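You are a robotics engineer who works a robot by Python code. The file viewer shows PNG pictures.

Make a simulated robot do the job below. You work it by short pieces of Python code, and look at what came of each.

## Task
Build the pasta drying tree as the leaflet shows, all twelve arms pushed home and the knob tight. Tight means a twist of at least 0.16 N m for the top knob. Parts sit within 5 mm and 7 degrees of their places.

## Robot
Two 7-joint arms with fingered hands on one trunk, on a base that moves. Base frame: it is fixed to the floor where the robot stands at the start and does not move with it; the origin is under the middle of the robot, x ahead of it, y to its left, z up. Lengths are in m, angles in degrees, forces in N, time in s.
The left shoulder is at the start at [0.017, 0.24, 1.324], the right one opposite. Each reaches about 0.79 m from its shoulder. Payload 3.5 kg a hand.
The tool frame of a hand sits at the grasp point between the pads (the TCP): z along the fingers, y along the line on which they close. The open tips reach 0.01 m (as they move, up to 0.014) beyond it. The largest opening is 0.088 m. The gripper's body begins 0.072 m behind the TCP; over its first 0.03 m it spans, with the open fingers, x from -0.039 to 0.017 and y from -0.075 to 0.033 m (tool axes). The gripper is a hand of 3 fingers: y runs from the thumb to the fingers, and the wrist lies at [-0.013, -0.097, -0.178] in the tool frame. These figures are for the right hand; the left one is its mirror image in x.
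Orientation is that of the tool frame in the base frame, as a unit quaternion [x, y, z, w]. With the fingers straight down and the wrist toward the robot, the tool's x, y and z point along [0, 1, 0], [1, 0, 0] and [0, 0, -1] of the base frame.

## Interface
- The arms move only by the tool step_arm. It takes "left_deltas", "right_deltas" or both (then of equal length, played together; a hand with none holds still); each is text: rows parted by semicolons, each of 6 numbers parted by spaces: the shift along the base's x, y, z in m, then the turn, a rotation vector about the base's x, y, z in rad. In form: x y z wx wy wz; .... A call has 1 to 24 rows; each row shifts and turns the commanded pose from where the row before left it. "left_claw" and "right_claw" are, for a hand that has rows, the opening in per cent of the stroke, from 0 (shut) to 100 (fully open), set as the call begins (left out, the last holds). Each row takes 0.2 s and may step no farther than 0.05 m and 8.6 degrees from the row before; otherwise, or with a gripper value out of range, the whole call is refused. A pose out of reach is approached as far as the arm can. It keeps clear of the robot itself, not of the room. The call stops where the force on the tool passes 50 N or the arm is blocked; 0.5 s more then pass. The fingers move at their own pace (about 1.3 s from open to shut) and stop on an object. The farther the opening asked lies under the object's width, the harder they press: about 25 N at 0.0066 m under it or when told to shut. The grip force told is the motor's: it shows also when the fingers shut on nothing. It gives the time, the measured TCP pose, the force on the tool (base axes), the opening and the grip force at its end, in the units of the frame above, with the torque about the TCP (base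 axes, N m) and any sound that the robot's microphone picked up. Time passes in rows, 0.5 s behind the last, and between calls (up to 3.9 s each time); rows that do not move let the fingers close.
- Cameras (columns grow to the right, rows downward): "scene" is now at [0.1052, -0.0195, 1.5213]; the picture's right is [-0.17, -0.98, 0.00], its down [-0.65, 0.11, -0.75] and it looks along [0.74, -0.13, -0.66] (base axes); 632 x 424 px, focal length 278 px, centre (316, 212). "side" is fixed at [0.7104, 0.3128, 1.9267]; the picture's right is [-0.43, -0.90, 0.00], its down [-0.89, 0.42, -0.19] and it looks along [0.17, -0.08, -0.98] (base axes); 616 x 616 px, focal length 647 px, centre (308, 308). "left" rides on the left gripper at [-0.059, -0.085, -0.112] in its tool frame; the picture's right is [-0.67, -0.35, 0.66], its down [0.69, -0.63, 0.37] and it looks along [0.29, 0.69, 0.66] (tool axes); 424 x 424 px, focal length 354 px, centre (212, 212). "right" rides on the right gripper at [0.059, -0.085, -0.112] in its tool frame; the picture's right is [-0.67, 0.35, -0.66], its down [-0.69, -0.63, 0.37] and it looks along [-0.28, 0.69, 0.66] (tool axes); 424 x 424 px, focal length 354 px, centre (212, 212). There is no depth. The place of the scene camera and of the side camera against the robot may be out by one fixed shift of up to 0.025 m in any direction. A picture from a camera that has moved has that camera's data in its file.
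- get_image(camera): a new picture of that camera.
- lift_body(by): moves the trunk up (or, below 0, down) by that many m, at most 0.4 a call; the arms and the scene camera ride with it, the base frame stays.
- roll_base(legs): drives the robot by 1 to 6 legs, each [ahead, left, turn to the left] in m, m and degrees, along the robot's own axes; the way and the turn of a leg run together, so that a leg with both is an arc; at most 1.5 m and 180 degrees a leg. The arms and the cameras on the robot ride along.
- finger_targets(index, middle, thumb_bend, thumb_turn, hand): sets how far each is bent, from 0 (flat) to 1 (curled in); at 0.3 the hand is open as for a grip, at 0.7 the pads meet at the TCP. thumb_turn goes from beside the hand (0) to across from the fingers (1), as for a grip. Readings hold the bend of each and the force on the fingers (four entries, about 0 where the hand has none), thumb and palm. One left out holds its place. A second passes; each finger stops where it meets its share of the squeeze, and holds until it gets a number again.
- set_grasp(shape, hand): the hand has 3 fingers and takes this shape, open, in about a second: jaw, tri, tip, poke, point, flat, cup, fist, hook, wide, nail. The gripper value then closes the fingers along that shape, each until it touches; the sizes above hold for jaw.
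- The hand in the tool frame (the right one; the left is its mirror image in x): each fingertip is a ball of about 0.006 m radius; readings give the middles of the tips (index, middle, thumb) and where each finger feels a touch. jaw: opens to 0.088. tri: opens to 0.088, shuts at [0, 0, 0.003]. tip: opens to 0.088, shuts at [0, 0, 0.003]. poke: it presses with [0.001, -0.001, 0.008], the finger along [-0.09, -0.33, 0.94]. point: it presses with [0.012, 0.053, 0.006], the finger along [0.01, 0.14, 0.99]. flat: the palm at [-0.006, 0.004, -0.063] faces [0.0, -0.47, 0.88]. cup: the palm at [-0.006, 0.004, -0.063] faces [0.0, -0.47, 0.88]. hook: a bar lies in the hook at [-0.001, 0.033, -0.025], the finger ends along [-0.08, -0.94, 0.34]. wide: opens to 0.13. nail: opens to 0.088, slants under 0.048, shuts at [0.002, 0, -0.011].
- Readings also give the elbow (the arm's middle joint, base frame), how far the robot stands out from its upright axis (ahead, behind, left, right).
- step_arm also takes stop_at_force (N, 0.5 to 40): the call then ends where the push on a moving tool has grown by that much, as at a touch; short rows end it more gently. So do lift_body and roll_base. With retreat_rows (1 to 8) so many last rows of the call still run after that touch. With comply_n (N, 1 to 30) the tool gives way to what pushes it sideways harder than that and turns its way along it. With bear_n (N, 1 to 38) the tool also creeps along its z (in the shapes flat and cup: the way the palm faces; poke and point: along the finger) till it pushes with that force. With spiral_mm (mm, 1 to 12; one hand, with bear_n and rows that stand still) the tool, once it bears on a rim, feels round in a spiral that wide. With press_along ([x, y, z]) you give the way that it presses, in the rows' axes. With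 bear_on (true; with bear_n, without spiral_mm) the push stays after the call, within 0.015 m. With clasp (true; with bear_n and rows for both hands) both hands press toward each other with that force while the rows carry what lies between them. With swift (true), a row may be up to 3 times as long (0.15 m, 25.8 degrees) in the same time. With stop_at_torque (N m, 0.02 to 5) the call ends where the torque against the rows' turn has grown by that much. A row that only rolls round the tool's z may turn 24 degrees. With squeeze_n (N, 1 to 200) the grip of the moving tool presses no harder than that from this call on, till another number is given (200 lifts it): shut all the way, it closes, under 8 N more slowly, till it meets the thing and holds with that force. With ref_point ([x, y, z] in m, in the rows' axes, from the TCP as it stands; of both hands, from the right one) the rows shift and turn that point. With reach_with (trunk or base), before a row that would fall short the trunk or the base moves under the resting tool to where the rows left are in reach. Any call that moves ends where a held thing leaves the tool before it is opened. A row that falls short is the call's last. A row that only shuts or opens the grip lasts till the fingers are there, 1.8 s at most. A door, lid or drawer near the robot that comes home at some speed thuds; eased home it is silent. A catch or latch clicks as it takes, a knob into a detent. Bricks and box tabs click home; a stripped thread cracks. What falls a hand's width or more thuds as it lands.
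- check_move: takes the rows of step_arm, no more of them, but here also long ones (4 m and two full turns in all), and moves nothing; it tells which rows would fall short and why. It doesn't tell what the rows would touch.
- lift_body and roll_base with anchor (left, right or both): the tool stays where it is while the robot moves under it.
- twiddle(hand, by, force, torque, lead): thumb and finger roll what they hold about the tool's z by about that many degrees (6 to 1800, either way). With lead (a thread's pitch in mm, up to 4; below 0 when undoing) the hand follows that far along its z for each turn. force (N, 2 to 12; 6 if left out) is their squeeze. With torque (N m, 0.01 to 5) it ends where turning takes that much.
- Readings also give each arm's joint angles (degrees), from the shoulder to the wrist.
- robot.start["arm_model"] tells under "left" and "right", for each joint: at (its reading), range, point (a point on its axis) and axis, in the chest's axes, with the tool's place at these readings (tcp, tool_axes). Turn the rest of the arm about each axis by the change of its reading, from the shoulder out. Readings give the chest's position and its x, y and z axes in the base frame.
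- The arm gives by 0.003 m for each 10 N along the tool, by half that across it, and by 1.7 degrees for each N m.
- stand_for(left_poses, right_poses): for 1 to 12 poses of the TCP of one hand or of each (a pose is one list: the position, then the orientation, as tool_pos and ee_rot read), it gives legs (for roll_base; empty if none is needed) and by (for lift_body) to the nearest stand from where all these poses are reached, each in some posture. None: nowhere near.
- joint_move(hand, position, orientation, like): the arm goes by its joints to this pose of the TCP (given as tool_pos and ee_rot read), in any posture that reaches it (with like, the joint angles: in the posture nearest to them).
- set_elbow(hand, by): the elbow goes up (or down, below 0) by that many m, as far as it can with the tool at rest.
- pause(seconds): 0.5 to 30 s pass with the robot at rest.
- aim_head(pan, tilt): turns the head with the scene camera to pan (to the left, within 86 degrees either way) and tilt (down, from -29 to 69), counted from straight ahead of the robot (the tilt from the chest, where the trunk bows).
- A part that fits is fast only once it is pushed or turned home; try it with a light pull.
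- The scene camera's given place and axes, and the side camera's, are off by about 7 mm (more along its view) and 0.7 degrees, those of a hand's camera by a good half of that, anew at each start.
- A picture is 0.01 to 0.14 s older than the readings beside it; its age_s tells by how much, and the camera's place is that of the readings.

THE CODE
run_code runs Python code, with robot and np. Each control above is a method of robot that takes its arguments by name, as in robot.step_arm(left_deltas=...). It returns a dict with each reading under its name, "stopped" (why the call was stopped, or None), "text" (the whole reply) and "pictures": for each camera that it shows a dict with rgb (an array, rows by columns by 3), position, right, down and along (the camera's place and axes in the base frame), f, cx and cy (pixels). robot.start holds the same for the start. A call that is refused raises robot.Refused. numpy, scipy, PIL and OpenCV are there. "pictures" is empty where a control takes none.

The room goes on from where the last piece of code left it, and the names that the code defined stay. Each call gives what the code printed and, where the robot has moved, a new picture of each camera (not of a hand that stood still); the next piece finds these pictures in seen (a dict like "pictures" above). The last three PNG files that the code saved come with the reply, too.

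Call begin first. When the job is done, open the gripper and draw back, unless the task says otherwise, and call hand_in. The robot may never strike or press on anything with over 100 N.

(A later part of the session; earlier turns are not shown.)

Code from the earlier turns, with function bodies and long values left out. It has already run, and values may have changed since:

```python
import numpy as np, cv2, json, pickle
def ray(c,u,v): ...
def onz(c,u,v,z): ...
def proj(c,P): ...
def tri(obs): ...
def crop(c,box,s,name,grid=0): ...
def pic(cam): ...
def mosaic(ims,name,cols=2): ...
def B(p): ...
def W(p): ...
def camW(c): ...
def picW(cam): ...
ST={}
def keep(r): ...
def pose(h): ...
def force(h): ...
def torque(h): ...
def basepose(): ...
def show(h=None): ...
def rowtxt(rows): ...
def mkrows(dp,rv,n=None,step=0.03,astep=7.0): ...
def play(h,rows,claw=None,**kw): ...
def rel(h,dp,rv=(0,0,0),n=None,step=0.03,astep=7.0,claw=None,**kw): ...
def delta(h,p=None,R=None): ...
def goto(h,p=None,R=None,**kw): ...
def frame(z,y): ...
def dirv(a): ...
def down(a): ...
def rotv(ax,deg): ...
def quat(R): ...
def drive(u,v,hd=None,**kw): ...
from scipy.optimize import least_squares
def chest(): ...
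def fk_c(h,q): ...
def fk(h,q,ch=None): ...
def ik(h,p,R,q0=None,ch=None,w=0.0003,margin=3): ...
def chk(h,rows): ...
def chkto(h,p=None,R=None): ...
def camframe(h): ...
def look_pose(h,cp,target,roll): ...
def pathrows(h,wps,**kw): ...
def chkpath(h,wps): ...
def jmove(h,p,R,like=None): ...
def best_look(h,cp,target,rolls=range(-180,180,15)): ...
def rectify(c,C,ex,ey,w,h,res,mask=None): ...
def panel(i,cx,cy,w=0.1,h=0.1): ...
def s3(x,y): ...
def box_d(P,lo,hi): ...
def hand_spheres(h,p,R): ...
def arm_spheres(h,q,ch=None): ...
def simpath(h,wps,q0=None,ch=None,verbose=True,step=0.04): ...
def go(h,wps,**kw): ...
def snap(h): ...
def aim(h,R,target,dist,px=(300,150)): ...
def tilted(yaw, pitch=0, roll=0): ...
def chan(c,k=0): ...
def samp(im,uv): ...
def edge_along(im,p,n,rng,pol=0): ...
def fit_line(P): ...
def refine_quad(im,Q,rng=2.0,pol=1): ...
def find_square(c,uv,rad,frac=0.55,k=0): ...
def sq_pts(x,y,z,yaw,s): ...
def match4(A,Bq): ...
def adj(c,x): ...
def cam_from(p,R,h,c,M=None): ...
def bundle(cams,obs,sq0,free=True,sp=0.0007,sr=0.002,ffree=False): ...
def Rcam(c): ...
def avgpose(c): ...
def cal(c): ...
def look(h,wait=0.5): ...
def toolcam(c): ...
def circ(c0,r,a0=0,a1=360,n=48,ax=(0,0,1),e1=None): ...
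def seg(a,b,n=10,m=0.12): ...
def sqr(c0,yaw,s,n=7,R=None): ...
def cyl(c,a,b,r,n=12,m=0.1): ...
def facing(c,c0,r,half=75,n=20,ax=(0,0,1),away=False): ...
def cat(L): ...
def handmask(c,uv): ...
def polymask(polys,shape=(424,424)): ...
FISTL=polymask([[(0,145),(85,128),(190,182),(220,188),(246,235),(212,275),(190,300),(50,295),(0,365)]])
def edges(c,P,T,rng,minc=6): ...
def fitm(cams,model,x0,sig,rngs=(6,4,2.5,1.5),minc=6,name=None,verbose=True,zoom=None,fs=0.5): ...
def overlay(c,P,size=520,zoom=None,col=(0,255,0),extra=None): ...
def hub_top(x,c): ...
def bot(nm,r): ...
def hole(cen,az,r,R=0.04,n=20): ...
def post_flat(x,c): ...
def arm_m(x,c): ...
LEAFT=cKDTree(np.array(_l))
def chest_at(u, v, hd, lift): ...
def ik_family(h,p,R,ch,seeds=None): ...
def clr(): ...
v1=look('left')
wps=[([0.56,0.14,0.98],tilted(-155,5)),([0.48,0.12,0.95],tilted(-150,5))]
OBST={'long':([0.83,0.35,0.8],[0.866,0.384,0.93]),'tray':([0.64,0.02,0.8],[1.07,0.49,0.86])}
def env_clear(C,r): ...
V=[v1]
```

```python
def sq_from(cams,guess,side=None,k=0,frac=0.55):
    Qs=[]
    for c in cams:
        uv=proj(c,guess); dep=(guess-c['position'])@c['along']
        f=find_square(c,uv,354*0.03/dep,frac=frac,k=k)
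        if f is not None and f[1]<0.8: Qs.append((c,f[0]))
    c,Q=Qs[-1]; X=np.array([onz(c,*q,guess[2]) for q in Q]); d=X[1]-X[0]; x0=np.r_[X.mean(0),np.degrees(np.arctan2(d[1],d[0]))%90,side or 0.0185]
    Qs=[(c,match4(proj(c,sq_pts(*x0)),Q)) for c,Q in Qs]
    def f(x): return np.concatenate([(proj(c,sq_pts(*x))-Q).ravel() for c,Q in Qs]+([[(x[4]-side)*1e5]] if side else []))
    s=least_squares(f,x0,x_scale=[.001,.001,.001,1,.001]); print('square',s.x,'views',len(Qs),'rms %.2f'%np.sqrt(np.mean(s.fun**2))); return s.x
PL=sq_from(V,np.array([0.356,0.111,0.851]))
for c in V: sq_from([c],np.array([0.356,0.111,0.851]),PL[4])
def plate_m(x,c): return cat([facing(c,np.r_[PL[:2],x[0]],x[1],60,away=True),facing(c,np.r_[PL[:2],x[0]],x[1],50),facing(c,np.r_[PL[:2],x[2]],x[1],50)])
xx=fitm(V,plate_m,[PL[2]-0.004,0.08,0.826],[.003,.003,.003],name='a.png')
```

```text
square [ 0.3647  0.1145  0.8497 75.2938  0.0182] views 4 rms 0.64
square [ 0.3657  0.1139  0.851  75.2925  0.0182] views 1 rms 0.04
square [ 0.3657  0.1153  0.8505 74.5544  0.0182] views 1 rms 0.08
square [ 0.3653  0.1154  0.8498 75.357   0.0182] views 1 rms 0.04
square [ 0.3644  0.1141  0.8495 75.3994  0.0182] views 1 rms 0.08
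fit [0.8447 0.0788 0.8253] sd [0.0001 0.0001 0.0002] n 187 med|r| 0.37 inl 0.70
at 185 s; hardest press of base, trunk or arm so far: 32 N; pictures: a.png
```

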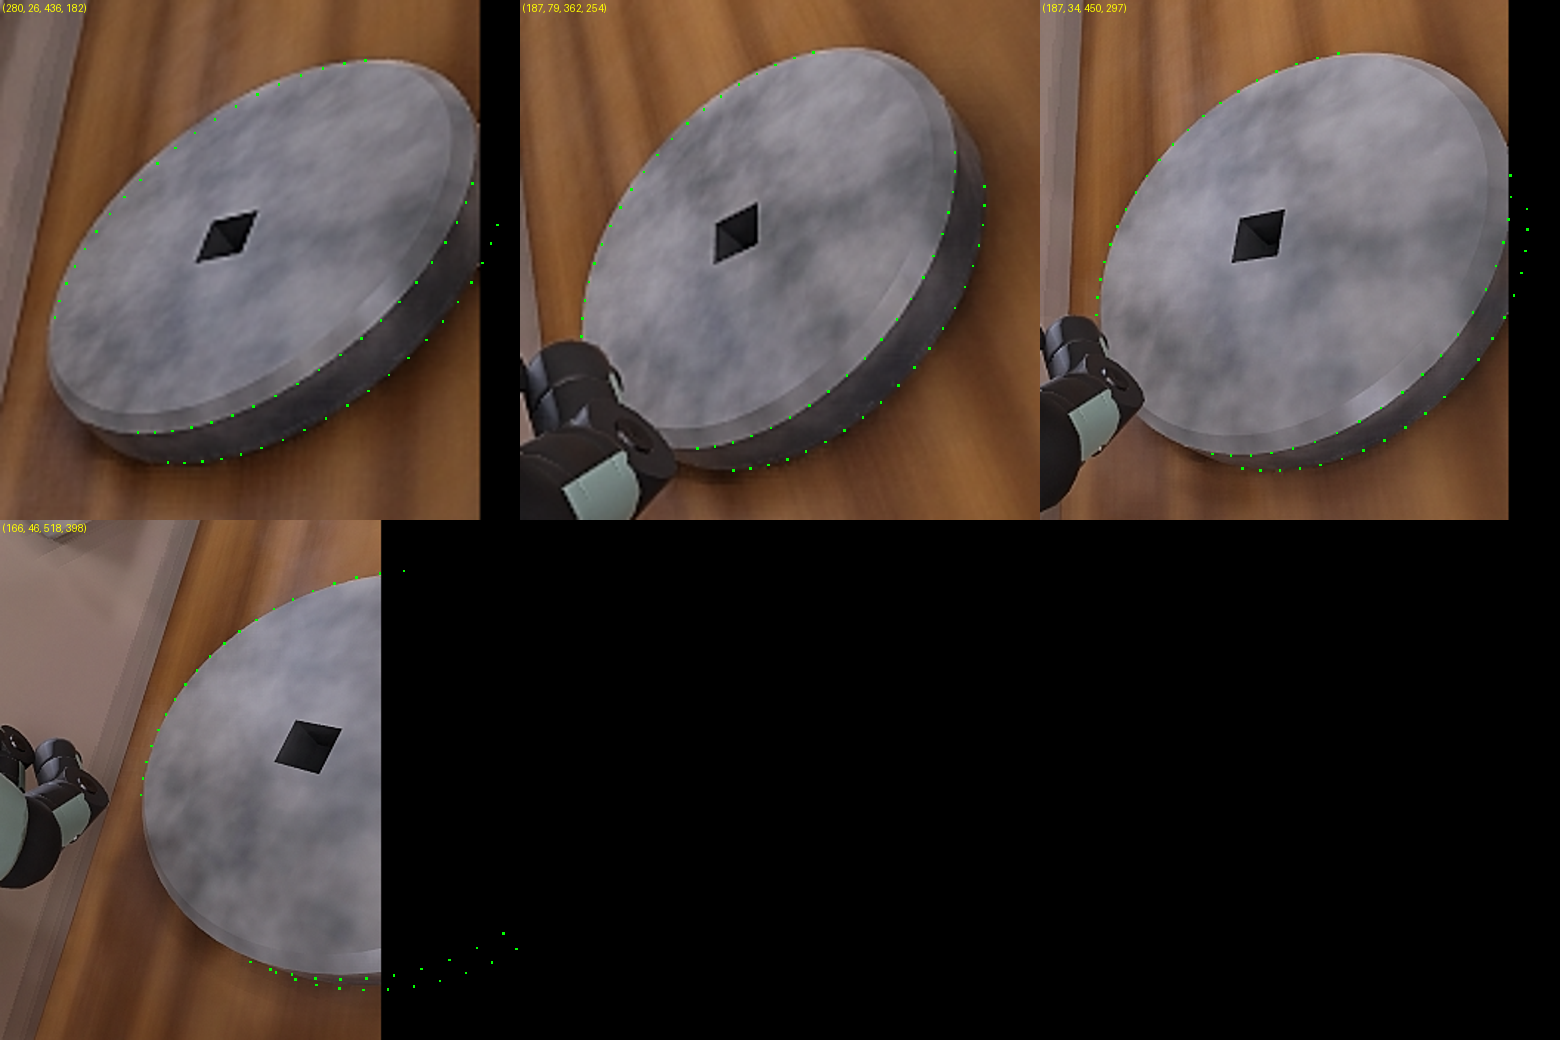

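```python
keep(robot.set_grasp(shape='poke',hand='left')); print(ST['left_fingertips'],ST['left_bend'])
tips=np.array(ST['left_fingertips']); tip=tips[np.argmax(tips[:,2])]
R=tilted(-140,20); print('finger dir',R@np.array([0.09,-0.33,0.94]), 'tips z',(tips@R.T)[:,2])
p=np.r_[PL[:2],PL[2]+0.006+0.015]-R@tip
wps=[(p+[0,0,0.03],R),(p,R)]
simpath('left',wps); r=go('left',wps); show('left'); clr()
c=look('left'); overlay(c,np.vstack([sqr(PL[:3],PL[3],PL[4])[0],circ(c['tp']+c['tR']@tip,0.006,ax=c['along'],n=16)[0]]),700,zoom=140).save('a.png')
```

```text
[[-0.0016, 0.0026, 0.0027], [0.0077, -0.0024, -0.0343], [-0.0091, 0.0021, -0.0322]] [0.7, 0.89, 1.0, 0.93]
finger dir [ 0.0491 -0.0763 -0.9962] tips z [-0.0016  0.0314  0.031 ]
   [0.368 0.115 0.902] [ 41.  58. -19.  66.  58. -44.  29.] err 0.000 0.0 {'counter': 0.058, 'wall': 0.104, 'shelf': 0.304, 'leaf': 0.081, 'long': 0.089, 'tray': 0.119} elbow [0.73 0.37 1.03]
   [0.368 0.115 0.872] [ 41.  56. -20.  62.  56. -39.  27.] err 0.000 0.0 {'counter': 0.028, 'wall': 0.104, 'shelf': 0.334, 'leaf': 0.086, 'long': 0.084, 'tray': 0.106} elbow [0.73 0.37 1.02]
left p [0.3695 0.1157 0.8718] y [-0.719 -0.608  0.336] z [-0.257 -0.216 -0.942] F [ 0.1  0.2 -0.5] T [ 0.01 -0.03  0.01] open 0.0 grip 0.1 q [40.4, 56.1, -20.0, 62.8, 56.3, -39.9, 27.1]
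left {'counter': 0.03, 'wall': 0.104, 'shelf': 0.332, 'leaf': 0.086, 'long': 0.083, 'tray': 0.107} elbow [0.73 0.37 1.02]
right {'counter': 0.328, 'wall': 0.797, 'shelf': 0.656, 'leaf': 0.341, 'long': 0.673, 'tray': 0.489} elbow [0.44 1.02 0.86]
at 189 s; hardest press of base, trunk or arm so far: 32 N; pictures: scene, left, side, a.png
```

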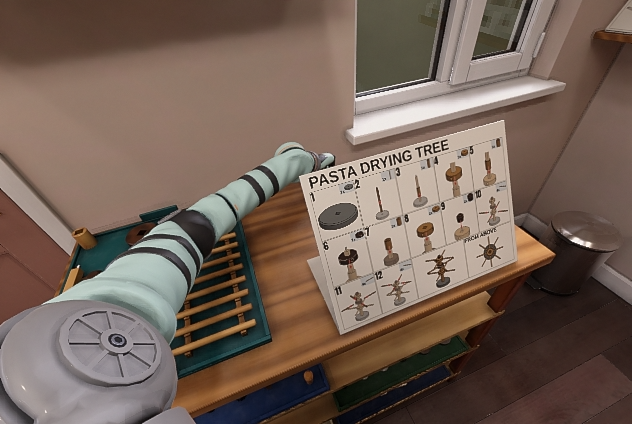

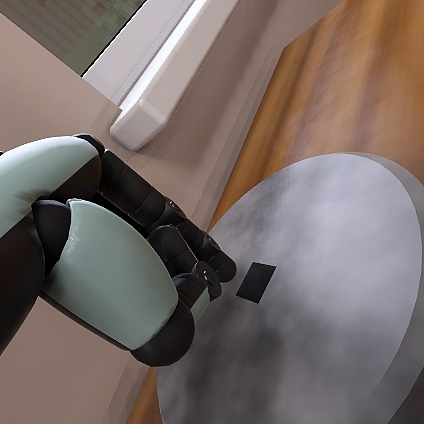

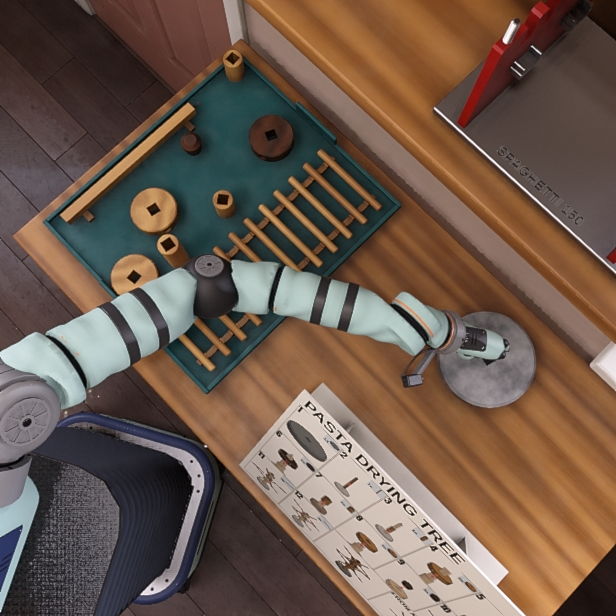

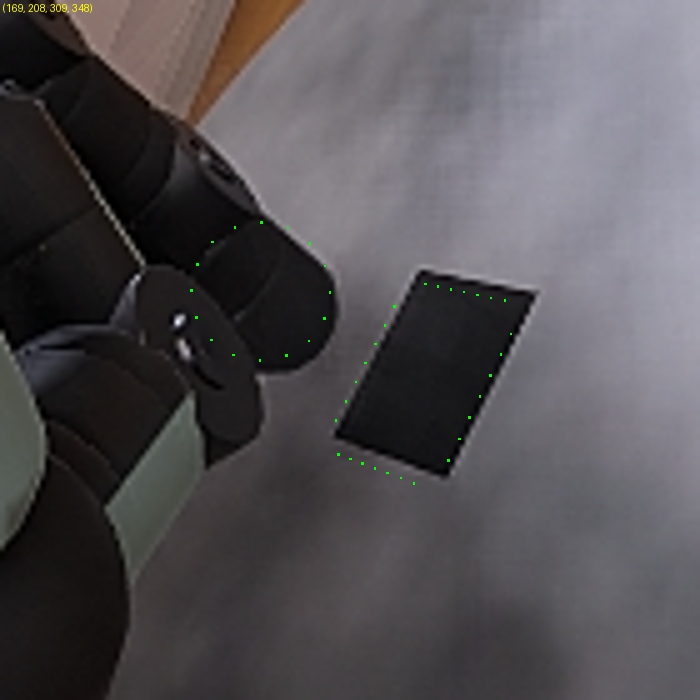

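```python
r=rel('left',[-0.001,-0.001,-0.023],n=8,stop_at_force=4); show('left')
dvec=np.array([0.555-0.365,0.21-0.1145,0]); dn=dvec/np.linalg.norm(dvec)
for i in range(3):
    r=rel('left',dn*0.01,n=3,stop_at_force=20); show('left'); print(ST['left_finger forces'])
    if r['stopped']: break
```

```text
left p [0.368  0.114  0.8469] y [-0.719 -0.608  0.336] z [-0.257 -0.216 -0.942] F [ 0.1 -0.3  0.3] T [-0.01 -0.01  0.  ] open 0.0 grip 0.1 q [40.7, 53.9, -21.0, 58.8, 55.6, -36.1, 24.2]
left p [0.3751 0.1198 0.8488] y [-0.719 -0.606  0.341] z [-0.264 -0.216 -0.94 ] F [-6.6 -1.1  0.1] T [ 0.    0.03 -0.06] open 0.0 grip 0.0 q [38.0, 55.0, -19.8, 62.8, 54.3, -36.9, 26.9]
[6.2, 0.0, 0.1, 0.0, 0.0, 0.0]
left p [0.3818 0.1237 0.8497] y [-0.718 -0.607  0.341] z [-0.264 -0.216 -0.94 ] F [-10.   -1.9   2.9] T [ 0.01  0.02 -0.03] open 0.0 grip 0.0 q [35.8, 56.0, -18.8, 65.8, 53.5, -37.4, 28.7]
[11.3, 0.1, 0.0, 0.0, 0.0, 0.0]
left p [0.394  0.1275 0.8546] y [-0.716 -0.608  0.343] z [-0.264 -0.218 -0.939] F [-4.1 -4.7 13.4] T [0.01 0.07 0.04] open 0.0 grip 0.2 q [33.4, 57.3, -17.6, 69.1, 53.0, -38.3, 30.7]
[12.6, 0.0, 0.0, 0.1, 0.1, 0.0]
at 194 s; hardest press of base, trunk or arm so far: 32 N; pictures: scene, left, side
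```

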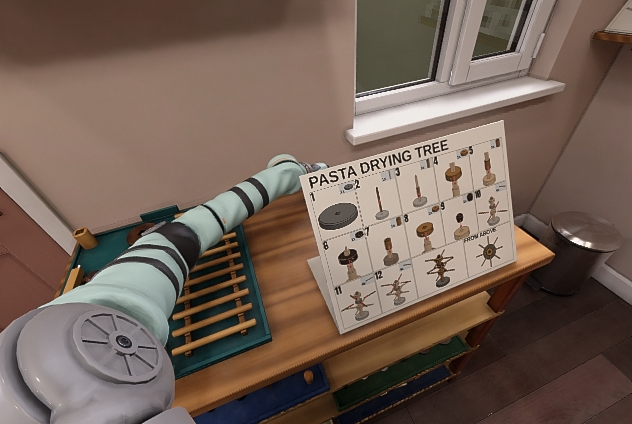

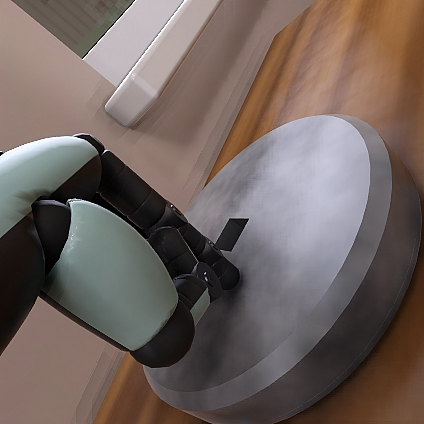

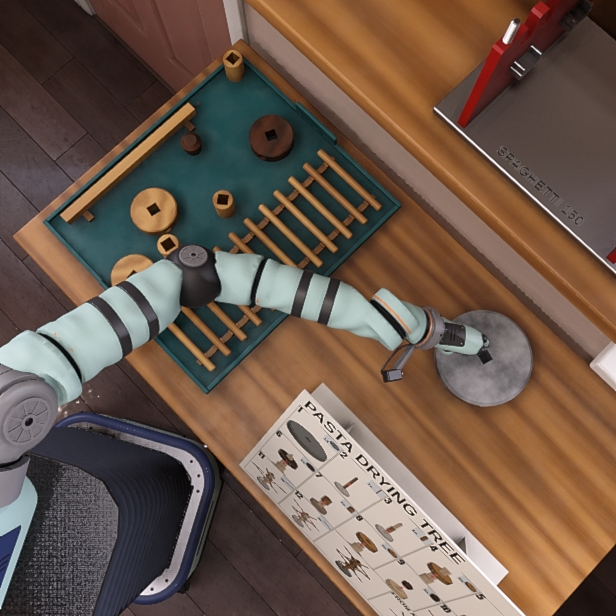

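```python
r=rel('left',[0,0,0.025],n=3)
c=look('left'); PL=sq_from([c],np.r_[PL[:2]+[0.004,0.002],0.85],0.0182)
R=tilted(-145,12); print('finger dir',R@np.array([0.09,-0.33,0.94]))
tip=np.array(ST['left_fingertips'][0])
p=np.r_[PL[:2]-0.001*dn[:2],PL[2]+0.006+0.01]-R@tip
r=go('left',[(p,R)]); show('left')
r=rel('left',[0,0,-0.025],n=10,stop_at_force=4); show('left'); print(ST['left_finger forces'], pose('left')[0]+pose('left')[1]@tip)
```

```text
square [ 0.3686  0.118   0.8496 75.5155  0.0182] views 1 rms 0.07
finger dir [ 0.1559 -0.0007 -0.9881]
left p [0.3664 0.1139 0.8666] y [-0.801 -0.561  0.208] z [-0.172 -0.117 -0.978] F [ 0.6  0.5 -0.1] T [-0.02 -0.    0.  ] open 0.0 grip 0.1 q [47.6, 55.5, -23.3, 52.7, 73.9, -46.7, 10.9]
left p [0.3661 0.1141 0.8404] y [-0.801 -0.561  0.208] z [-0.172 -0.117 -0.978] F [ 0.   0.  -0.1] T [ 0.    0.01 -0.01] open 0.0 grip 0.0 q [47.3, 53.1, -23.5, 48.9, 73.5, -43.2, 7.1]
[0.0, 0.1, 0.1, 0.0, 0.0, 0.0] [0.3672 0.1169 0.8387]
at 199 s; hardest press of base, trunk or arm so far: 32 N; pictures: scene, left, side
```

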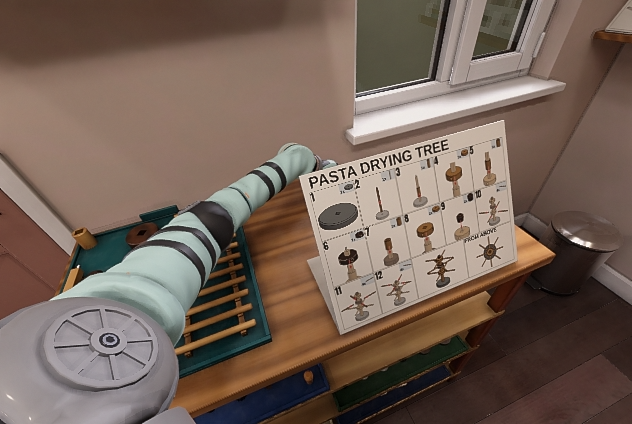

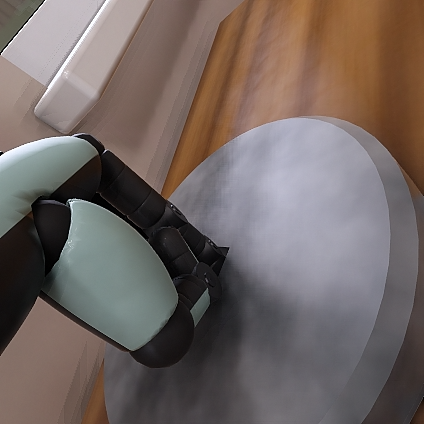

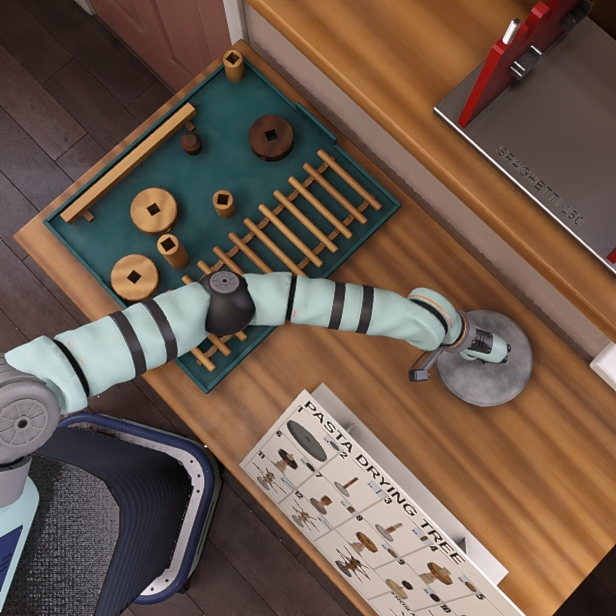

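```python
p0=pose('left')[0]
simpath('left',[(p0+dn*0.1,None),(p0+dn*0.21,None)])
for i in range(4):
    r=rel('left',dn*0.01,n=3,stop_at_force=24); show('left'); print(ST['left_finger forces'],ST['left_fingertips'][0])
    if r['stopped'] or pose('left')[0][2]>p0[2]+0.004: break
clr()
```

```text
[0.455 0.159 0.84 ] [ 23.  66. -16.  80.  67. -43.  26.] err 0.000 0.0 {'counter': 0.003, 'wall': 0.126, 'shelf': 0.345, 'leaf': 0.065, 'long': 0.045, 'tray': 0.093} elbow [0.81 0.37 1.03]
   [0.554 0.208 0.84 ] [ -7.  72.   1. 101.  62. -38.  34.] err 0.000 0.0 {'counter': 0.003, 'wall': 0.174, 'shelf': 0.347, 'leaf': 0.088, 'long': 0.05, 'tray': 0.03} elbow [0.92 0.4  1.05]
left p [0.3749 0.1185 0.8405] y [-0.801 -0.561  0.208] z [-0.172 -0.117 -0.978] F [0.4 0.8 0.4] T [ 0.02  0.   -0.02] open 0.0 grip 0.0 q [44.6, 54.7, -23.2, 53.3, 72.5, -43.5, 10.2]
[0.4, 0.0, 0.0, 0.1, 0.0, 0.1] [-0.0011, 0.0026, 0.003]
left p [0.381  0.1245 0.841 ] y [-0.801 -0.561  0.211] z [-0.175 -0.117 -0.978] F [-7.1 -2.  -0.6] T [0.02 0.02 0.01] open 0.0 grip 0.1 q [42.0, 56.4, -22.7, 57.4, 71.7, -43.7, 13.0]
[8.2, 0.0, 0.0, 0.0, 0.0, 0.1] [0.0009, 0.0093, 0.0056]
left p [0.3914 0.1273 0.8406] y [-0.8   -0.562  0.208] z [-0.172 -0.117 -0.978] F [-6.2 -3.4 -1.7] T [0.   0.04 0.04] open 0.0 grip 0.1 q [39.3, 57.9, -22.1, 61.2, 71.0, -43.8, 15.5]
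[10.2, 0.0, 0.1, 0.1, 0.0, 0.0] [-0.0023, -0.0009, 0.0017]
left p [0.4009 0.1317 0.8397] y [-0.8   -0.562  0.208] z [-0.172 -0.117 -0.978] F [-6.7 -0.6 -0.8] T [0.01 0.01 0.04] open 0.0 grip 0.1 q [37.1, 59.2, -21.6, 64.3, 70.3, -43.8, 17.4]
[8.4, 0.0, 0.0, 0.0, 0.1, 0.1] [-0.0029, -0.0018, 0.0022]
left {'counter': 0.005, 'wall': 0.122, 'shelf': 0.344, 'leaf': 0.074, 'long': 0.071, 'tray': 0.1} elbow [0.75 0.37 1.03]
right {'counter': 0.328, 'wall': 0.797, 'shelf': 0.656, 'leaf': 0.341, 'long': 0.673, 'tray': 0.489} elbow [0.44 1.02 0.86]
at 203 s; hardest press of base, trunk or arm so far: 32 N; pictures: scene, left, side
```

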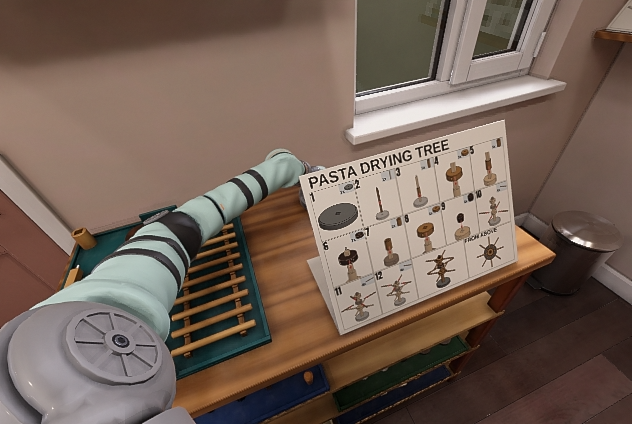

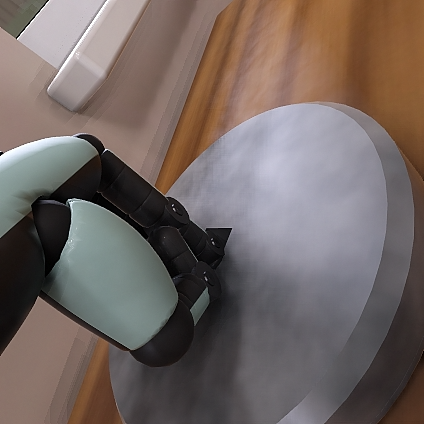

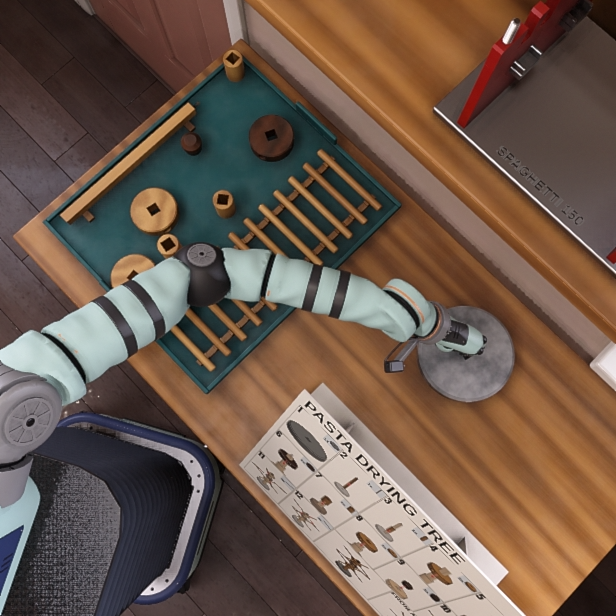

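```python
tgt=np.array([0.552,0.208,0.840])
for i in range(5):
    d=tgt-pose('left')[0]; d[2]=0; n=np.linalg.norm(d)
    if n<0.004: break
    r=rel('left',d*min(1,0.04/n),n=8,stop_at_force=15); show('left')
    e=env_clear(*arm_spheres('left',ST['left_joint angles'])); print(e)
    if r['stopped'] or pose('left')[0][2]>0.845 or e['long']<0.035: break
```

```text
left p [0.4369 0.1504 0.841 ] y [-0.8   -0.562  0.208] z [-0.172 -0.117 -0.978] F [-6.7 -4.5 -0.2] T [-0.01  0.   -0.01] open 0.0 grip 0.1 q [27.5, 64.4, -18.6, 76.1, 68.1, -43.3, 24.6]
{'counter': 0.006, 'wall': 0.141, 'shelf': 0.344, 'leaf': 0.062, 'long': 0.05, 'tray': 0.097}
left p [0.4744 0.1686 0.8407] y [-0.8   -0.562  0.208] z [-0.172 -0.117 -0.978] F [-6.1 -3.  -0.1] T [0.01 0.02 0.04] open 0.0 grip 0.1 q [17.5, 69.0, -14.8, 85.6, 66.0, -41.5, 30.0]
{'counter': 0.004, 'wall': 0.16, 'shelf': 0.346, 'leaf': 0.07, 'long': 0.053, 'tray': 0.087}
left p [0.5076 0.1877 0.8416] y [-0.8   -0.562  0.208] z [-0.172 -0.117 -0.978] F [-7.3 -4.5 -1. ] T [0.01 0.02 0.01] open 0.0 grip 0.1 q [7.0, 72.9, -9.8, 93.5, 63.6, -38.7, 34.2]
{'counter': 0.005, 'wall': 0.178, 'shelf': 0.339, 'leaf': 0.092, 'long': 0.059, 'tray': 0.062}
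left p [0.5444 0.2036 0.8424] y [-0.8   -0.562  0.211] z [-0.175 -0.118 -0.978] F [-7.7 -3.8  0.3] T [0.02 0.02 0.02] open 0.0 grip 0.0 q [-4.3, 75.7, -3.5, 99.6, 61.2, -35.4, 36.9]
{'counter': 0.005, 'wall': 0.194, 'shelf': 0.331, 'leaf': 0.118, 'long': 0.061, 'tray': 0.038}
left p [0.5511 0.2097 0.8422] y [-0.8   -0.562  0.208] z [-0.172 -0.117 -0.978] F [-6.5  0.2 -2.4] T [-0.03  0.03  0.02] open 0.0 grip 0.0 q [-6.9, 75.9, -1.9, 101.1, 60.5, -34.9, 37.6]
{'counter': 0.006, 'wall': 0.201, 'shelf': 0.331, 'leaf': 0.116, 'long': 0.061, 'tray': 0.034}
at 214 s; hardest press of base, trunk or arm so far: 32 N; pictures: scene, left, side
```

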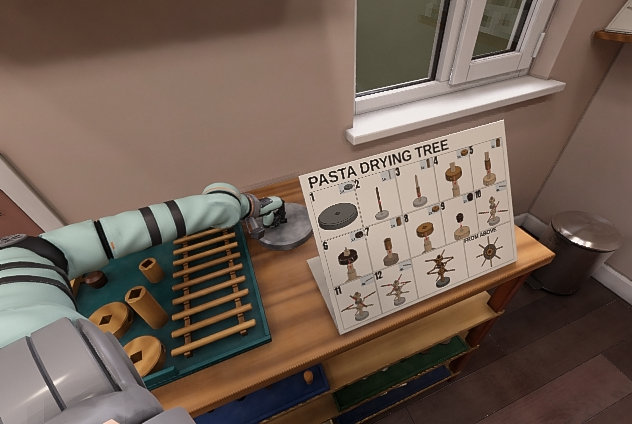

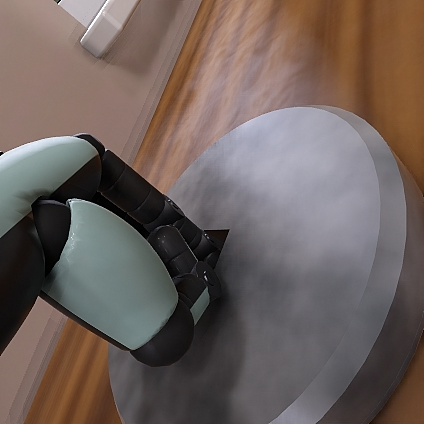

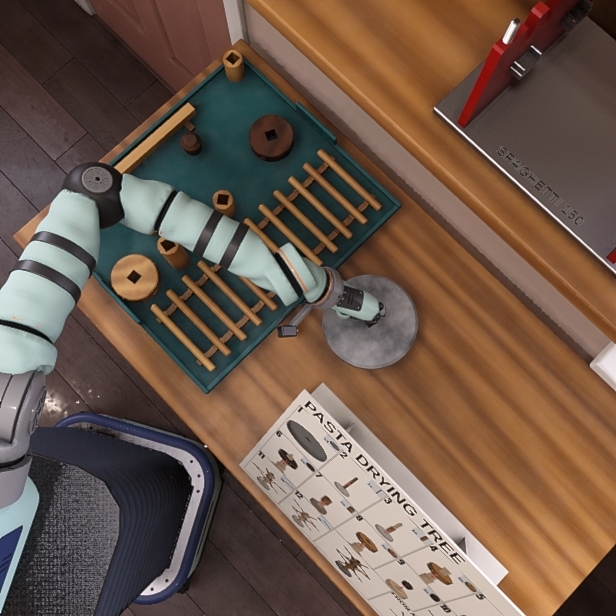

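```python
r=rel('left',-dn*0.005,n=2); r=rel('left',[0,0,0.04],n=6,stop_at_force=8); show('left')
V=[look('left')]
keep(robot.set_grasp(shape='fist',hand='left'))
wps=[([0.60,0.17,0.93],tilted(-165,0)),([0.62,0.15,1.0],tilted(-195,10))]
simpath('left',wps)
for w in wps:
    r=go('left',[w]); 
    if r is None or r['stopped']: break
    V.append(look('left'))
clr()
PL=sq_from(V,np.array([0.549,0.208,0.850]),0.0182)
mosaic([crop(c,(0,0,424,424),1.5,None,40) for c in V[1:]],'a.png')
```

```text
left p [0.55   0.2073 0.8808] y [-0.8   -0.562  0.208] z [-0.172 -0.117 -0.978] F [ 0.2 -0.1  1. ] T [ 0.01 -0.    0.04] open 0.0 grip 0.1 q [-8.9, 81.9, 1.8, 103.6, 65.8, -36.8, 39.8]
   [0.6  0.17 0.93] [ -2.  82.  12.  84. 117. -67. -10.] err 0.000 0.0 {'counter': 0.073, 'wall': 0.158, 'shelf': 0.232, 'leaf': 0.133, 'long': 0.112, 'tray': 0.044} elbow [0.9  0.38 1.11]
   [0.62 0.15 1.  ] [  18.   80.   13.   57.  148. -107.  -37.] err 0.000 0.0 {'counter': 0.133, 'wall': 0.08, 'shelf': 0.182, 'leaf': 0.202, 'long': 0.115, 'tray': 0.099} elbow [0.86 0.36 1.11]
left {'counter': 0.166, 'wall': 0.078, 'shelf': 0.18, 'leaf': 0.205, 'long': 0.133, 'tray': 0.132} elbow [0.86 0.36 1.12]
right {'counter': 0.327, 'wall': 0.796, 'shelf': 0.656, 'leaf': 0.34, 'long': 0.672, 'tray': 0.488} elbow [0.44 1.02 0.86]
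square [ 0.5422  0.2074  0.8469 76.82    0.0182] views 3 rms 0.44
at 222 s; hardest press of base, trunk or arm so far: 32 N; pictures: scene, left, side, a.png
```

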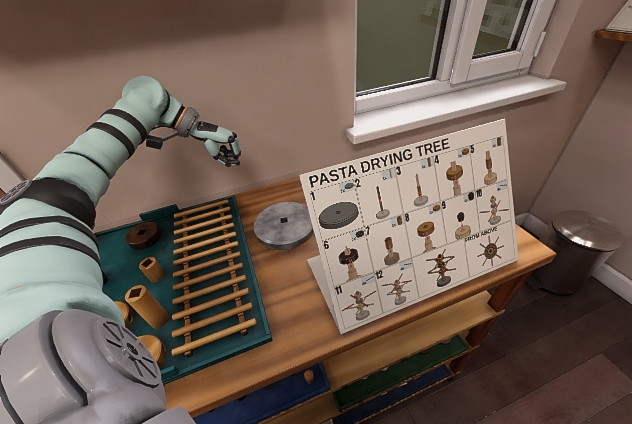

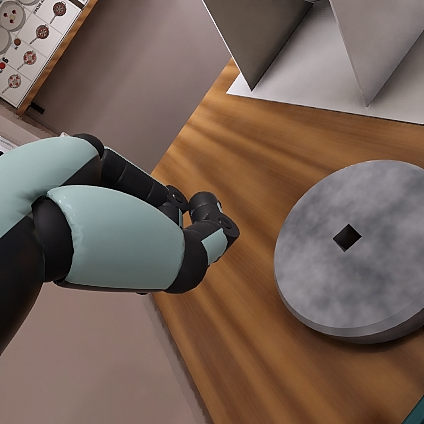

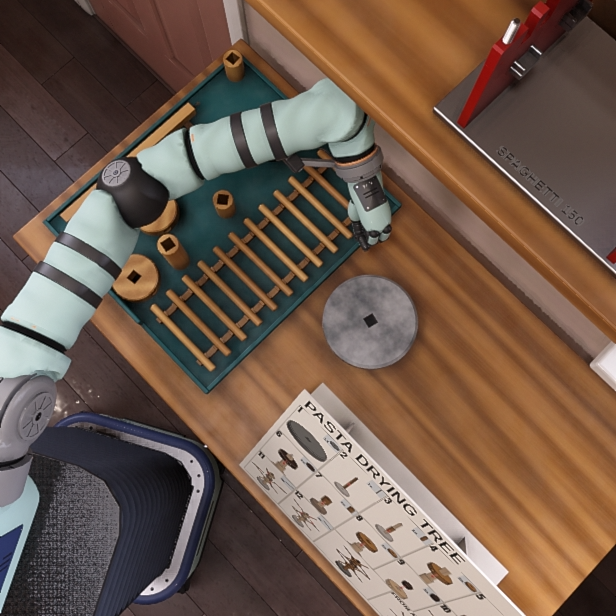

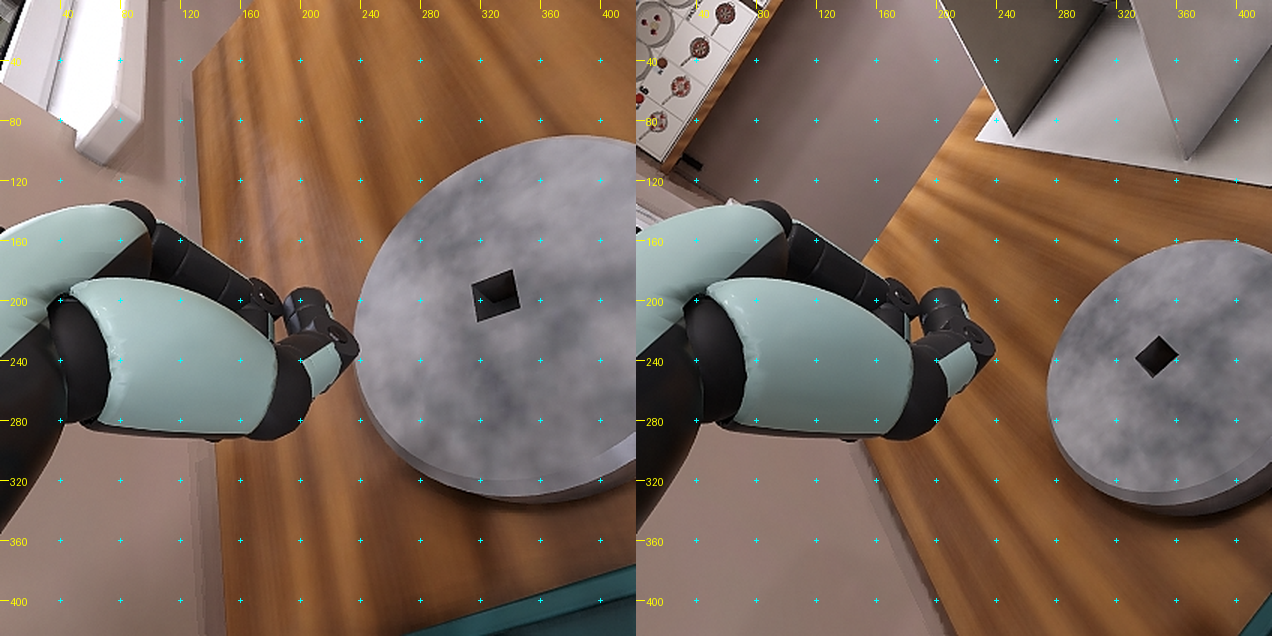

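```python
print('gusset',onz(V[2],367,106,0.829),onz(V[2],251,90,0.829),'stand',onz(V[2],226,93,0.828),onz(V[2],420,123,0.828),'tray',onz(V[1],420,378,0.84))
def side(phi,dip):
    # left hand, camera up; the hand comes from azimuth phi, fingers dip below the horizontal
    z=-dirv(phi)*np.cos(np.radians(dip))+np.array([0,0,-np.sin(np.radians(dip))]); return frame(z,dirv(phi-90))
DIP=22
Rpick=rotv([1,0,0],90)@side(90,DIP); print(Rpick)
ppick=np.array([1.0345,0.36,0.847])
SEEDS=([30,0,0,90,40,-120,140],[30,40,-20,80,70,-110,140],[20,80,-50,70,90,-100,140])
for st in [(0.74,0.86,-90,0),(0.74,0.86,-90,-0.1),(0.65,0.88,-90,-0.05),(0.7,0.9,-70,-0.05),(0.85,0.86,-90,-0.05)]:
    ch=chest_at(*st); print(st)
    for o in ik_family('left',ppick,Rpick,ch,SEEDS): print('  pick',o)
    for phi in (-13.2,):
        for o in ik_family('left',np.array([0.543,0.208,0.93]),side(phi,DIP),ch,([30,0,0,90,40,-60,0],[30,40,-20,80,70,-40,40])): print('  place',phi,o)
```

```text
gusset [0.4477 0.3413 0.829 ] [0.199  0.3416 0.829 ] stand [0.1192 0.3292 0.828 ] [0.5161 0.3323 0.828 ] tray [0.648  0.2066 0.84  ]
[[ 0.      1.     -0.    ]
 [ 0.9272  0.      0.3746]
 [ 0.3746 -0.     -0.9272]]
(0.74, 0.86, -90, 0)
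  pick (array([  58.,    7.,  -15.,   12.,   27., -108.,  132.]), np.float64(0.003), np.float64(3.0), {'counter': 0.015, 'wall': 0.272, 'shelf': 0.338, 'leaf': 0.367, 'long': 0.067, 'tray': -0.012})
  pick (array([  59.,    9.,  -43.,   12.,   54., -108.,  135.]), np.float64(0.003), np.float64(3.0), {'counter': 0.015, 'wall': 0.272, 'shelf': 0.338, 'leaf': 0.367, 'long': 0.067, 'tray': -0.012})
  pick (array([  61.,   11.,  -67.,   12.,   77., -106.,  136.]), np.float64(0.003), np.float64(3.0), {'counter': 0.015, 'wall': 0.272, 'shelf': 0.337, 'leaf': 0.367, 'long': 0.067, 'tray': -0.012})
  place -13.2 (array([ 64., -14., -37.,  11., 111.,  -7.,  -8.]), np.float64(0.064), np.float64(23.4), {'counter': 0.125, 'wall': 0.228, 'shelf': 0.339, 'leaf': 0.079, 'long': 0.106, 'tray': 0.104})
  place -13.2 (array([ 68., -11., -88.,  11.,  46.,   5., 104.]), np.float64(0.064), np.float64(23.4), {'counter': 0.125, 'wall': 0.228, 'shelf': 0.34, 'leaf': 0.079, 'long': 0.106, 'tray': 0.104})
(0.74, 0.86, -90, -0.1)
  pick (array([  48.,    0.,   13.,   59.,   24., -158.,  141.]), np.float64(0.0), np.float64(0.0), {'counter': 0.014, 'wall': 0.264, 'shelf': 0.34, 'leaf': 0.368, 'long': 0.061, 'tray': -0.012})
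  pick (array([  75.,   38.,  -89.,   60.,  120., -129.,  169.]), np.float64(0.0), np.float64(0.1), {'counter': 0.014, 'wall': 0.264, 'shelf': 0.337, 'leaf': 0.368, 'long': 0.066, 'tray': -0.012})
  pick (array([  75.,   38.,  -89.,   60.,  120., -129.,  169.]), np.float64(0.0), np.float64(0.1), {'counter': 0.014, 'wall': 0.264, 'shelf': 0.337, 'leaf': 0.368, 'long': 0.066, 'tray': -0.012})
  place -13.2 (array([ 74., -12.,  -5.,  11.,  93., -26.,  -4.]), np.float64(0.02), np.float64(11.9), {'counter': 0.101, 'wall': 0.191, 'shelf': 0.349, 'leaf': 0.108, 'long': 0.075, 'tray': 0.073})
  place -13.2 (array([  81.,   -7., -102.,   12.,   23.,   20.,  141.]), np.float64(0.019), np.float64(11.9), {'counter': 0.101, 'wall': 0.191, 'shelf': 0.35, 'leaf': 0.108, 'long': 0.075, 'tray': 0.073})
(0.65, 0.88, -90, -0.05)
  pick (array([  57.,   18.,  -11.,   22.,   30., -118.,  126.]), np.float64(0.0), np.float64(0.2), {'counter': 0.014, 'wall': 0.264, 'shelf': 0.34, 'leaf': 0.359, 'long': 0.066, 'tray': -0.012})
  pick (array([  59.,   22.,  -36.,   23.,   56., -118.,  131.]), np.float64(0.0), np.float64(0.2), {'counter': 0.014, 'wall': 0.264, 'shelf': 0.34, 'leaf': 0.362, 'long': 0.066, 'tray': -0.012})
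  pick (array([  62.,   25.,  -62.,   23.,   79., -115.,  133.]), np.float64(0.0), np.float64(0.2), {'counter': 0.014, 'wall': 0.264, 'shelf': 0.34, 'leaf': 0.364, 'long': 0.066, 'tray': -0.012})
  place -13.2 (array([ 67.,  -7.,   0.,  11.,  94., -29., -13.]), np.float64(0.025), np.float64(16.4), {'counter': 0.105, 'wall': 0.199, 'shelf': 0.346, 'leaf': 0.091, 'long': 0.092, 'tray': 0.081})
  place -13.2 (array([ 73.,  -1., -97.,  11.,  18.,  24., 134.]), np.float64(0.025), np.float64(16.4), {'counter': 0.105, 'wall': 0.199, 'shelf': 0.346, 'leaf': 0.091, 'long': 0.091, 'tray': 0.081})
(0.7, 0.9, -70, -0.05)
  pick (array([ 70.,  -3., -35.,  11.,  30., -88., 119.]), np.float64(0.02), np.float64(20.8), {'counter': 0.021, 'wall': 0.33, 'shelf': 0.358, 'leaf': 0.366, 'long': 0.064, 'tray': -0.007})
  pick (array([ 72.,  -1., -65.,  11.,  60., -87., 122.]), np.float64(0.02), np.float64(20.8), {'counter': 0.021, 'wall': 0.33, 'shelf': 0.358, 'leaf': 0.366, 'long': 0.064, 'tray': -0.007})
  pick (array([ 74.,  -0., -78.,  11.,  73., -86., 123.]), np.float64(0.02), np.float64(20.8), {'counter': 0.021, 'wall': 0.33, 'shelf': 0.358, 'leaf': 0.366, 'long': 0.064, 'tray': -0.007})
  place -13.2 (array([ 79., -20., -89.,  17.,  88.,   1.,  65.]), np.float64(0.111), np.float64(29.6), {'counter': 0.135, 'wall': 0.272, 'shelf': 0.362, 'leaf': 0.089, 'long': 0.114, 'tray': 0.109})
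  place -13.2 (array([ 78., -20., -86.,  17.,  45.,  -1., 106.]), np.float64(0.111), np.float64(29.9), {'counter': 0.135, 'wall': 0.272, 'shelf': 0.361, 'leaf': 0.088, 'long': 0.116, 'tray': 0.109})
(0.85, 0.86, -90, -0.05)
  pick (array([  60.,   -3.,   -4.,   24.,   31., -137.,  152.]), np.float64(0.0), np.float64(0.1), {'counter': 0.014, 'wall': 0.264, 'shelf': 0.34, 'leaf': 0.368, 'long': 0.066, 'tray': -0.012})
  pick (array([  62.,    2.,  -31.,   24.,   61., -138.,  158.]), np.float64(0.0), np.float64(0.1), {'counter': 0.014, 'wall': 0.264, 'shelf': 0.34, 'leaf': 0.368, 'long': 0.066, 'tray': -0.012})
  pick (array([  66.,    6.,  -60.,   24.,   89., -133.,  161.]), np.float64(0.0), np.float64(0.1), {'counter': 0.014, 'wall': 0.264, 'shelf': 0.34, 'leaf': 0.368, 'long': 0.066, 'tray': -0.012})
  place -13.2 (array([ 73., -20., -49.,  11.,  45.,  -3.,  74.]), np.float64(0.092), np.float64(20.5), {'counter': 0.131, 'wall': 0.244, 'shelf': 0.346, 'leaf': 0.112, 'long': 0.082, 'tray': 0.101})
  place -13.2 (array([ 74., -19., -55.,  11.,  17.,  -4., 108.]), np.float64(0.092), np.float64(21.4), {'counter': 0.13, 'wall': 0.244, 'shelf': 0.347, 'leaf': 0.109, 'long': 0.083, 'tray': 0.101})
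at 222 s; hardest press of base, trunk or arm so far: 32 N; pictures: none, as the robot has not moved
```

```python
def brief(o): 
    q,e,ea,c=o; return '%s e%.3f/%.1f '%(q,e,ea)+' '.join('%s %.2f'%(k[:4],v) for k,v in c.items())
for st in [(0.69,0.885,-150,-0.15),(0.69,0.885,-150,-0.05),(0.66,0.88,-125,-0.1),(0.55,0.88,-125,-0.1),(0.55,0.885,-140,-0.05)]:
    ch=chest_at(*st); print(st)
    for o in ik_family('left',np.array([0.543,0.208,0.93]),side(-13.2,DIP),ch,([30,30,0,80,60,-40,0],[30,60,-20,80,70,-40,40])): print('  post',brief(o))
    for phi in (-15,25):
      for z in (0.9,1.18):
        for o in ik_family('left',np.array([0.543,0.208,z]),side(phi,45),ch,([30,50,0,80,60,-40,20],)): print('  ring',phi,z,brief(o))
for st in [(0.6,0.88,-100,-0.12),(0.55,0.88,-110,-0.12),(0.55,0.88,-125,-0.1),(0.68,0.88,-90,-0.12)]:
    ch=chest_at(*st); print(st)
    for o in ik_family('left',ppick,Rpick,ch,SEEDS[:2]): print('  pick',brief(o))
```

```text
(0.69, 0.885, -150, -0.15)
  post [ -5.  39.  33. 100.  91. -48.  52.] e0.000/0.0 coun 0.04 wall 0.17 shel 0.35 leaf 0.13 long -0.03 tray 0.01
  post [-12.  51.  24. 100.  95. -32.  51.] e0.000/0.0 coun 0.09 wall 0.17 shel 0.35 leaf 0.13 long -0.00 tray 0.06
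  ring -15 0.9 [ -5.  50.  25. 103.  75. -57.  67.] e0.000/0.0 coun 0.07 wall 0.17 shel 0.33 leaf 0.11 long 0.00 tray 0.05
  ring -15 1.18 [  2.  82.  43. 101. 105. -87.  92.] e0.000/0.0 coun 0.24 wall 0.17 shel 0.07 leaf 0.15 long 0.14 tray 0.21
  ring 25 0.9 [ 17.   7.  40. 119.  20. -88.  91.] e0.000/0.0 coun -0.02 wall 0.18 shel 0.36 leaf 0.06 long 0.12 tray -0.00
  ring 25 1.18 [   8.   92.   30.  116.   89. -112.  156.] e0.000/0.1 coun 0.27 wall 0.18 shel 0.12 leaf 0.15 long 0.18 tray 0.24
(0.69, 0.885, -150, -0.05)
  post [ -1.  31.  28.  81.  98. -44.  25.] e0.000/0.0 coun 0.09 wall 0.17 shel 0.35 leaf 0.13 long 0.02 tray 0.06
  post [ -4.  38.  19.  80. 105. -35.  22.] e0.000/0.0 coun 0.09 wall 0.17 shel 0.35 leaf 0.13 long 0.03 tray 0.06
  ring -15 0.9 [ -2.  42.  14.  85.  71. -43.  49.] e0.000/0.0 coun 0.07 wall 0.17 shel 0.33 leaf 0.11 long 0.05 tray 0.07
  ring -15 1.18 [ -1.  73.  29. 103.  91. -72.  86.] e0.000/0.0 coun 0.29 wall 0.17 shel 0.07 leaf 0.15 long 0.20 tray 0.26
  ring 25 0.9 [ 12.   1.  40. 100.   7. -61.  81.] e0.000/0.1 coun 0.07 wall 0.18 shel 0.36 leaf 0.06 long 0.14 tray 0.07
  ring 25 1.18 [  40.   17.   42.  120.   32. -127.   99.] e0.000/0.0 coun 0.16 wall 0.18 shel 0.12 leaf 0.09 long 0.18 tray 0.13
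(0.66, 0.88, -125, -0.1)
  post [ 26.  28.   6.  74.  90. -50.  35.] e0.000/0.0 coun 0.09 wall 0.17 shel 0.35 leaf 0.13 long 0.01 tray 0.06
  post [ 26.  39.  -9.  74. 100. -36.  33.] e0.000/0.0 coun 0.09 wall 0.17 shel 0.35 leaf 0.13 long 0.01 tray 0.06
  ring -15 0.9 [ 30.  36.  -7.  78.  71. -54.  51.] e0.000/0.0 coun 0.07 wall 0.17 shel 0.33 leaf 0.11 long 0.03 tray 0.07
  ring -15 1.18 [ 55.  61. -15.  89.  93. -79.  83.] e0.000/0.0 coun 0.27 wall 0.17 shel 0.07 leaf 0.15 long 0.17 tray 0.23
  ring 25 0.9 [ 28.  -2.  18.  92.   5. -67.  84.] e0.000/0.1 coun 0.06 wall 0.18 shel 0.36 leaf 0.06 long 0.13 tray 0.06
  ring 25 1.18 [  63.   -0.   30.  104.   18. -119.   91.] e0.000/0.0 coun 0.18 wall 0.18 shel 0.12 leaf 0.10 long 0.20 tray 0.14
(0.55, 0.88, -125, -0.1)
  post [ 16.  36.  14.  77. 106. -57.  29.] e0.000/0.0 coun 0.09 wall 0.17 shel 0.35 leaf 0.13 long 0.03 tray 0.06
  post [ 15.  43.   5.  77. 113. -49.  25.] e0.000/0.0 coun 0.09 wall 0.17 shel 0.35 leaf 0.13 long 0.02 tray 0.06
  ring -15 0.9 [ 17.  48.  -2.  83.  88. -52.  41.] e0.000/0.0 coun 0.07 wall 0.17 shel 0.33 leaf 0.11 long 0.05 tray 0.07
  ring -15 1.18 [ 38.  78.  -6.  93. 109. -71.  72.] e0.000/0.0 coun 0.29 wall 0.17 shel 0.07 leaf 0.15 long 0.20 tray 0.26
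  ring 25 0.9 [ 18.   6.  24. 103.  22. -71.  77.] e0.000/0.0 coun 0.05 wall 0.18 shel 0.36 leaf 0.06 long 0.15 tray 0.05
  ring 25 1.18 [  41.   68.   -4.  113.   75. -105.  137.] e0.000/0.1 coun 0.26 wall 0.18 shel 0.12 leaf 0.15 long 0.16 tray 0.23
(0.55, 0.885, -140, -0.05)
  post [ -1.  33.  31.  75. 113. -60.  18.] e0.000/0.0 coun 0.09 wall 0.17 shel 0.35 leaf 0.13 long 0.05 tray 0.06
  post [ -3.  38.  25.  75. 118. -53.  15.] e0.000/0.0 coun 0.09 wall 0.17 shel 0.35 leaf 0.13 long 0.05 tray 0.06
  ring -15 0.9 [ -5.  46.  15.  82.  92. -47.  29.] e0.000/0.0 coun 0.07 wall 0.17 shel 0.33 leaf 0.11 long 0.07 tray 0.07
  ring -15 1.18 [ -6.  72.  34. 100. 105. -72.  69.] e0.000/0.0 coun 0.29 wall 0.17 shel 0.07 leaf 0.15 long 0.20 tray 0.26
  ring 25 0.9 [  4.   7.  38. 103.  25. -61.  71.] e0.000/0.0 coun 0.07 wall 0.18 shel 0.36 leaf 0.06 long 0.15 tray 0.07
  ring 25 1.18 [  10.   55.   30.  121.   69. -113.  128.] e0.000/0.1 coun 0.21 wall 0.18 shel 0.12 leaf 0.15 long 0.13 tray 0.18
(0.6, 0.88, -100, -0.12)
  pick [  38.   25.   19.   67.   35. -155.  127.] e0.000/0.0 coun 0.01 wall 0.26 shel 0.34 leaf 0.34 long 0.05 tray -0.01
  pick [  42.   56.  -35.   68.   98. -150.  160.] e0.000/0.0 coun 0.01 wall 0.26 shel 0.34 leaf 0.37 long 0.07 tray -0.01
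(0.55, 0.88, -110, -0.12)
  pick [  24.   36.   29.   72.   41. -151.  122.] e0.000/0.0 coun 0.01 wall 0.26 shel 0.34 leaf 0.33 long 0.04 tray -0.01
  pick [  21.   69.  -19.   72.   93. -138.  149.] e0.000/0.0 coun 0.01 wall 0.26 shel 0.34 leaf 0.37 long 0.07 tray -0.01
(0.55, 0.88, -125, -0.1)
  pick [   2.   39.   44.   78.   46. -147.  121.] e0.000/0.0 coun 0.01 wall 0.26 shel 0.34 leaf 0.31 long 0.04 tray -0.01
  pick [ -15.   71.    6.   76.   90. -127.  144.] e0.000/0.0 coun 0.01 wall 0.26 shel 0.34 leaf 0.35 long 0.07 tray -0.01
(0.68, 0.88, -90, -0.12)
  pick [  51.   10.   10.   56.   30. -156.  136.] e0.000/0.0 coun 0.01 wall 0.26 shel 0.34 leaf 0.36 long 0.06 tray -0.01
  pick [  61.   38.  -53.   57.  104. -154.  169.] e0.000/0.1 coun 0.01 wall 0.26 shel 0.34 leaf 0.37 long 0.07 tray -0.01
at 222 s; hardest press of base, trunk or arm so far: 32 N; pictures: none, as the robot has not moved
```

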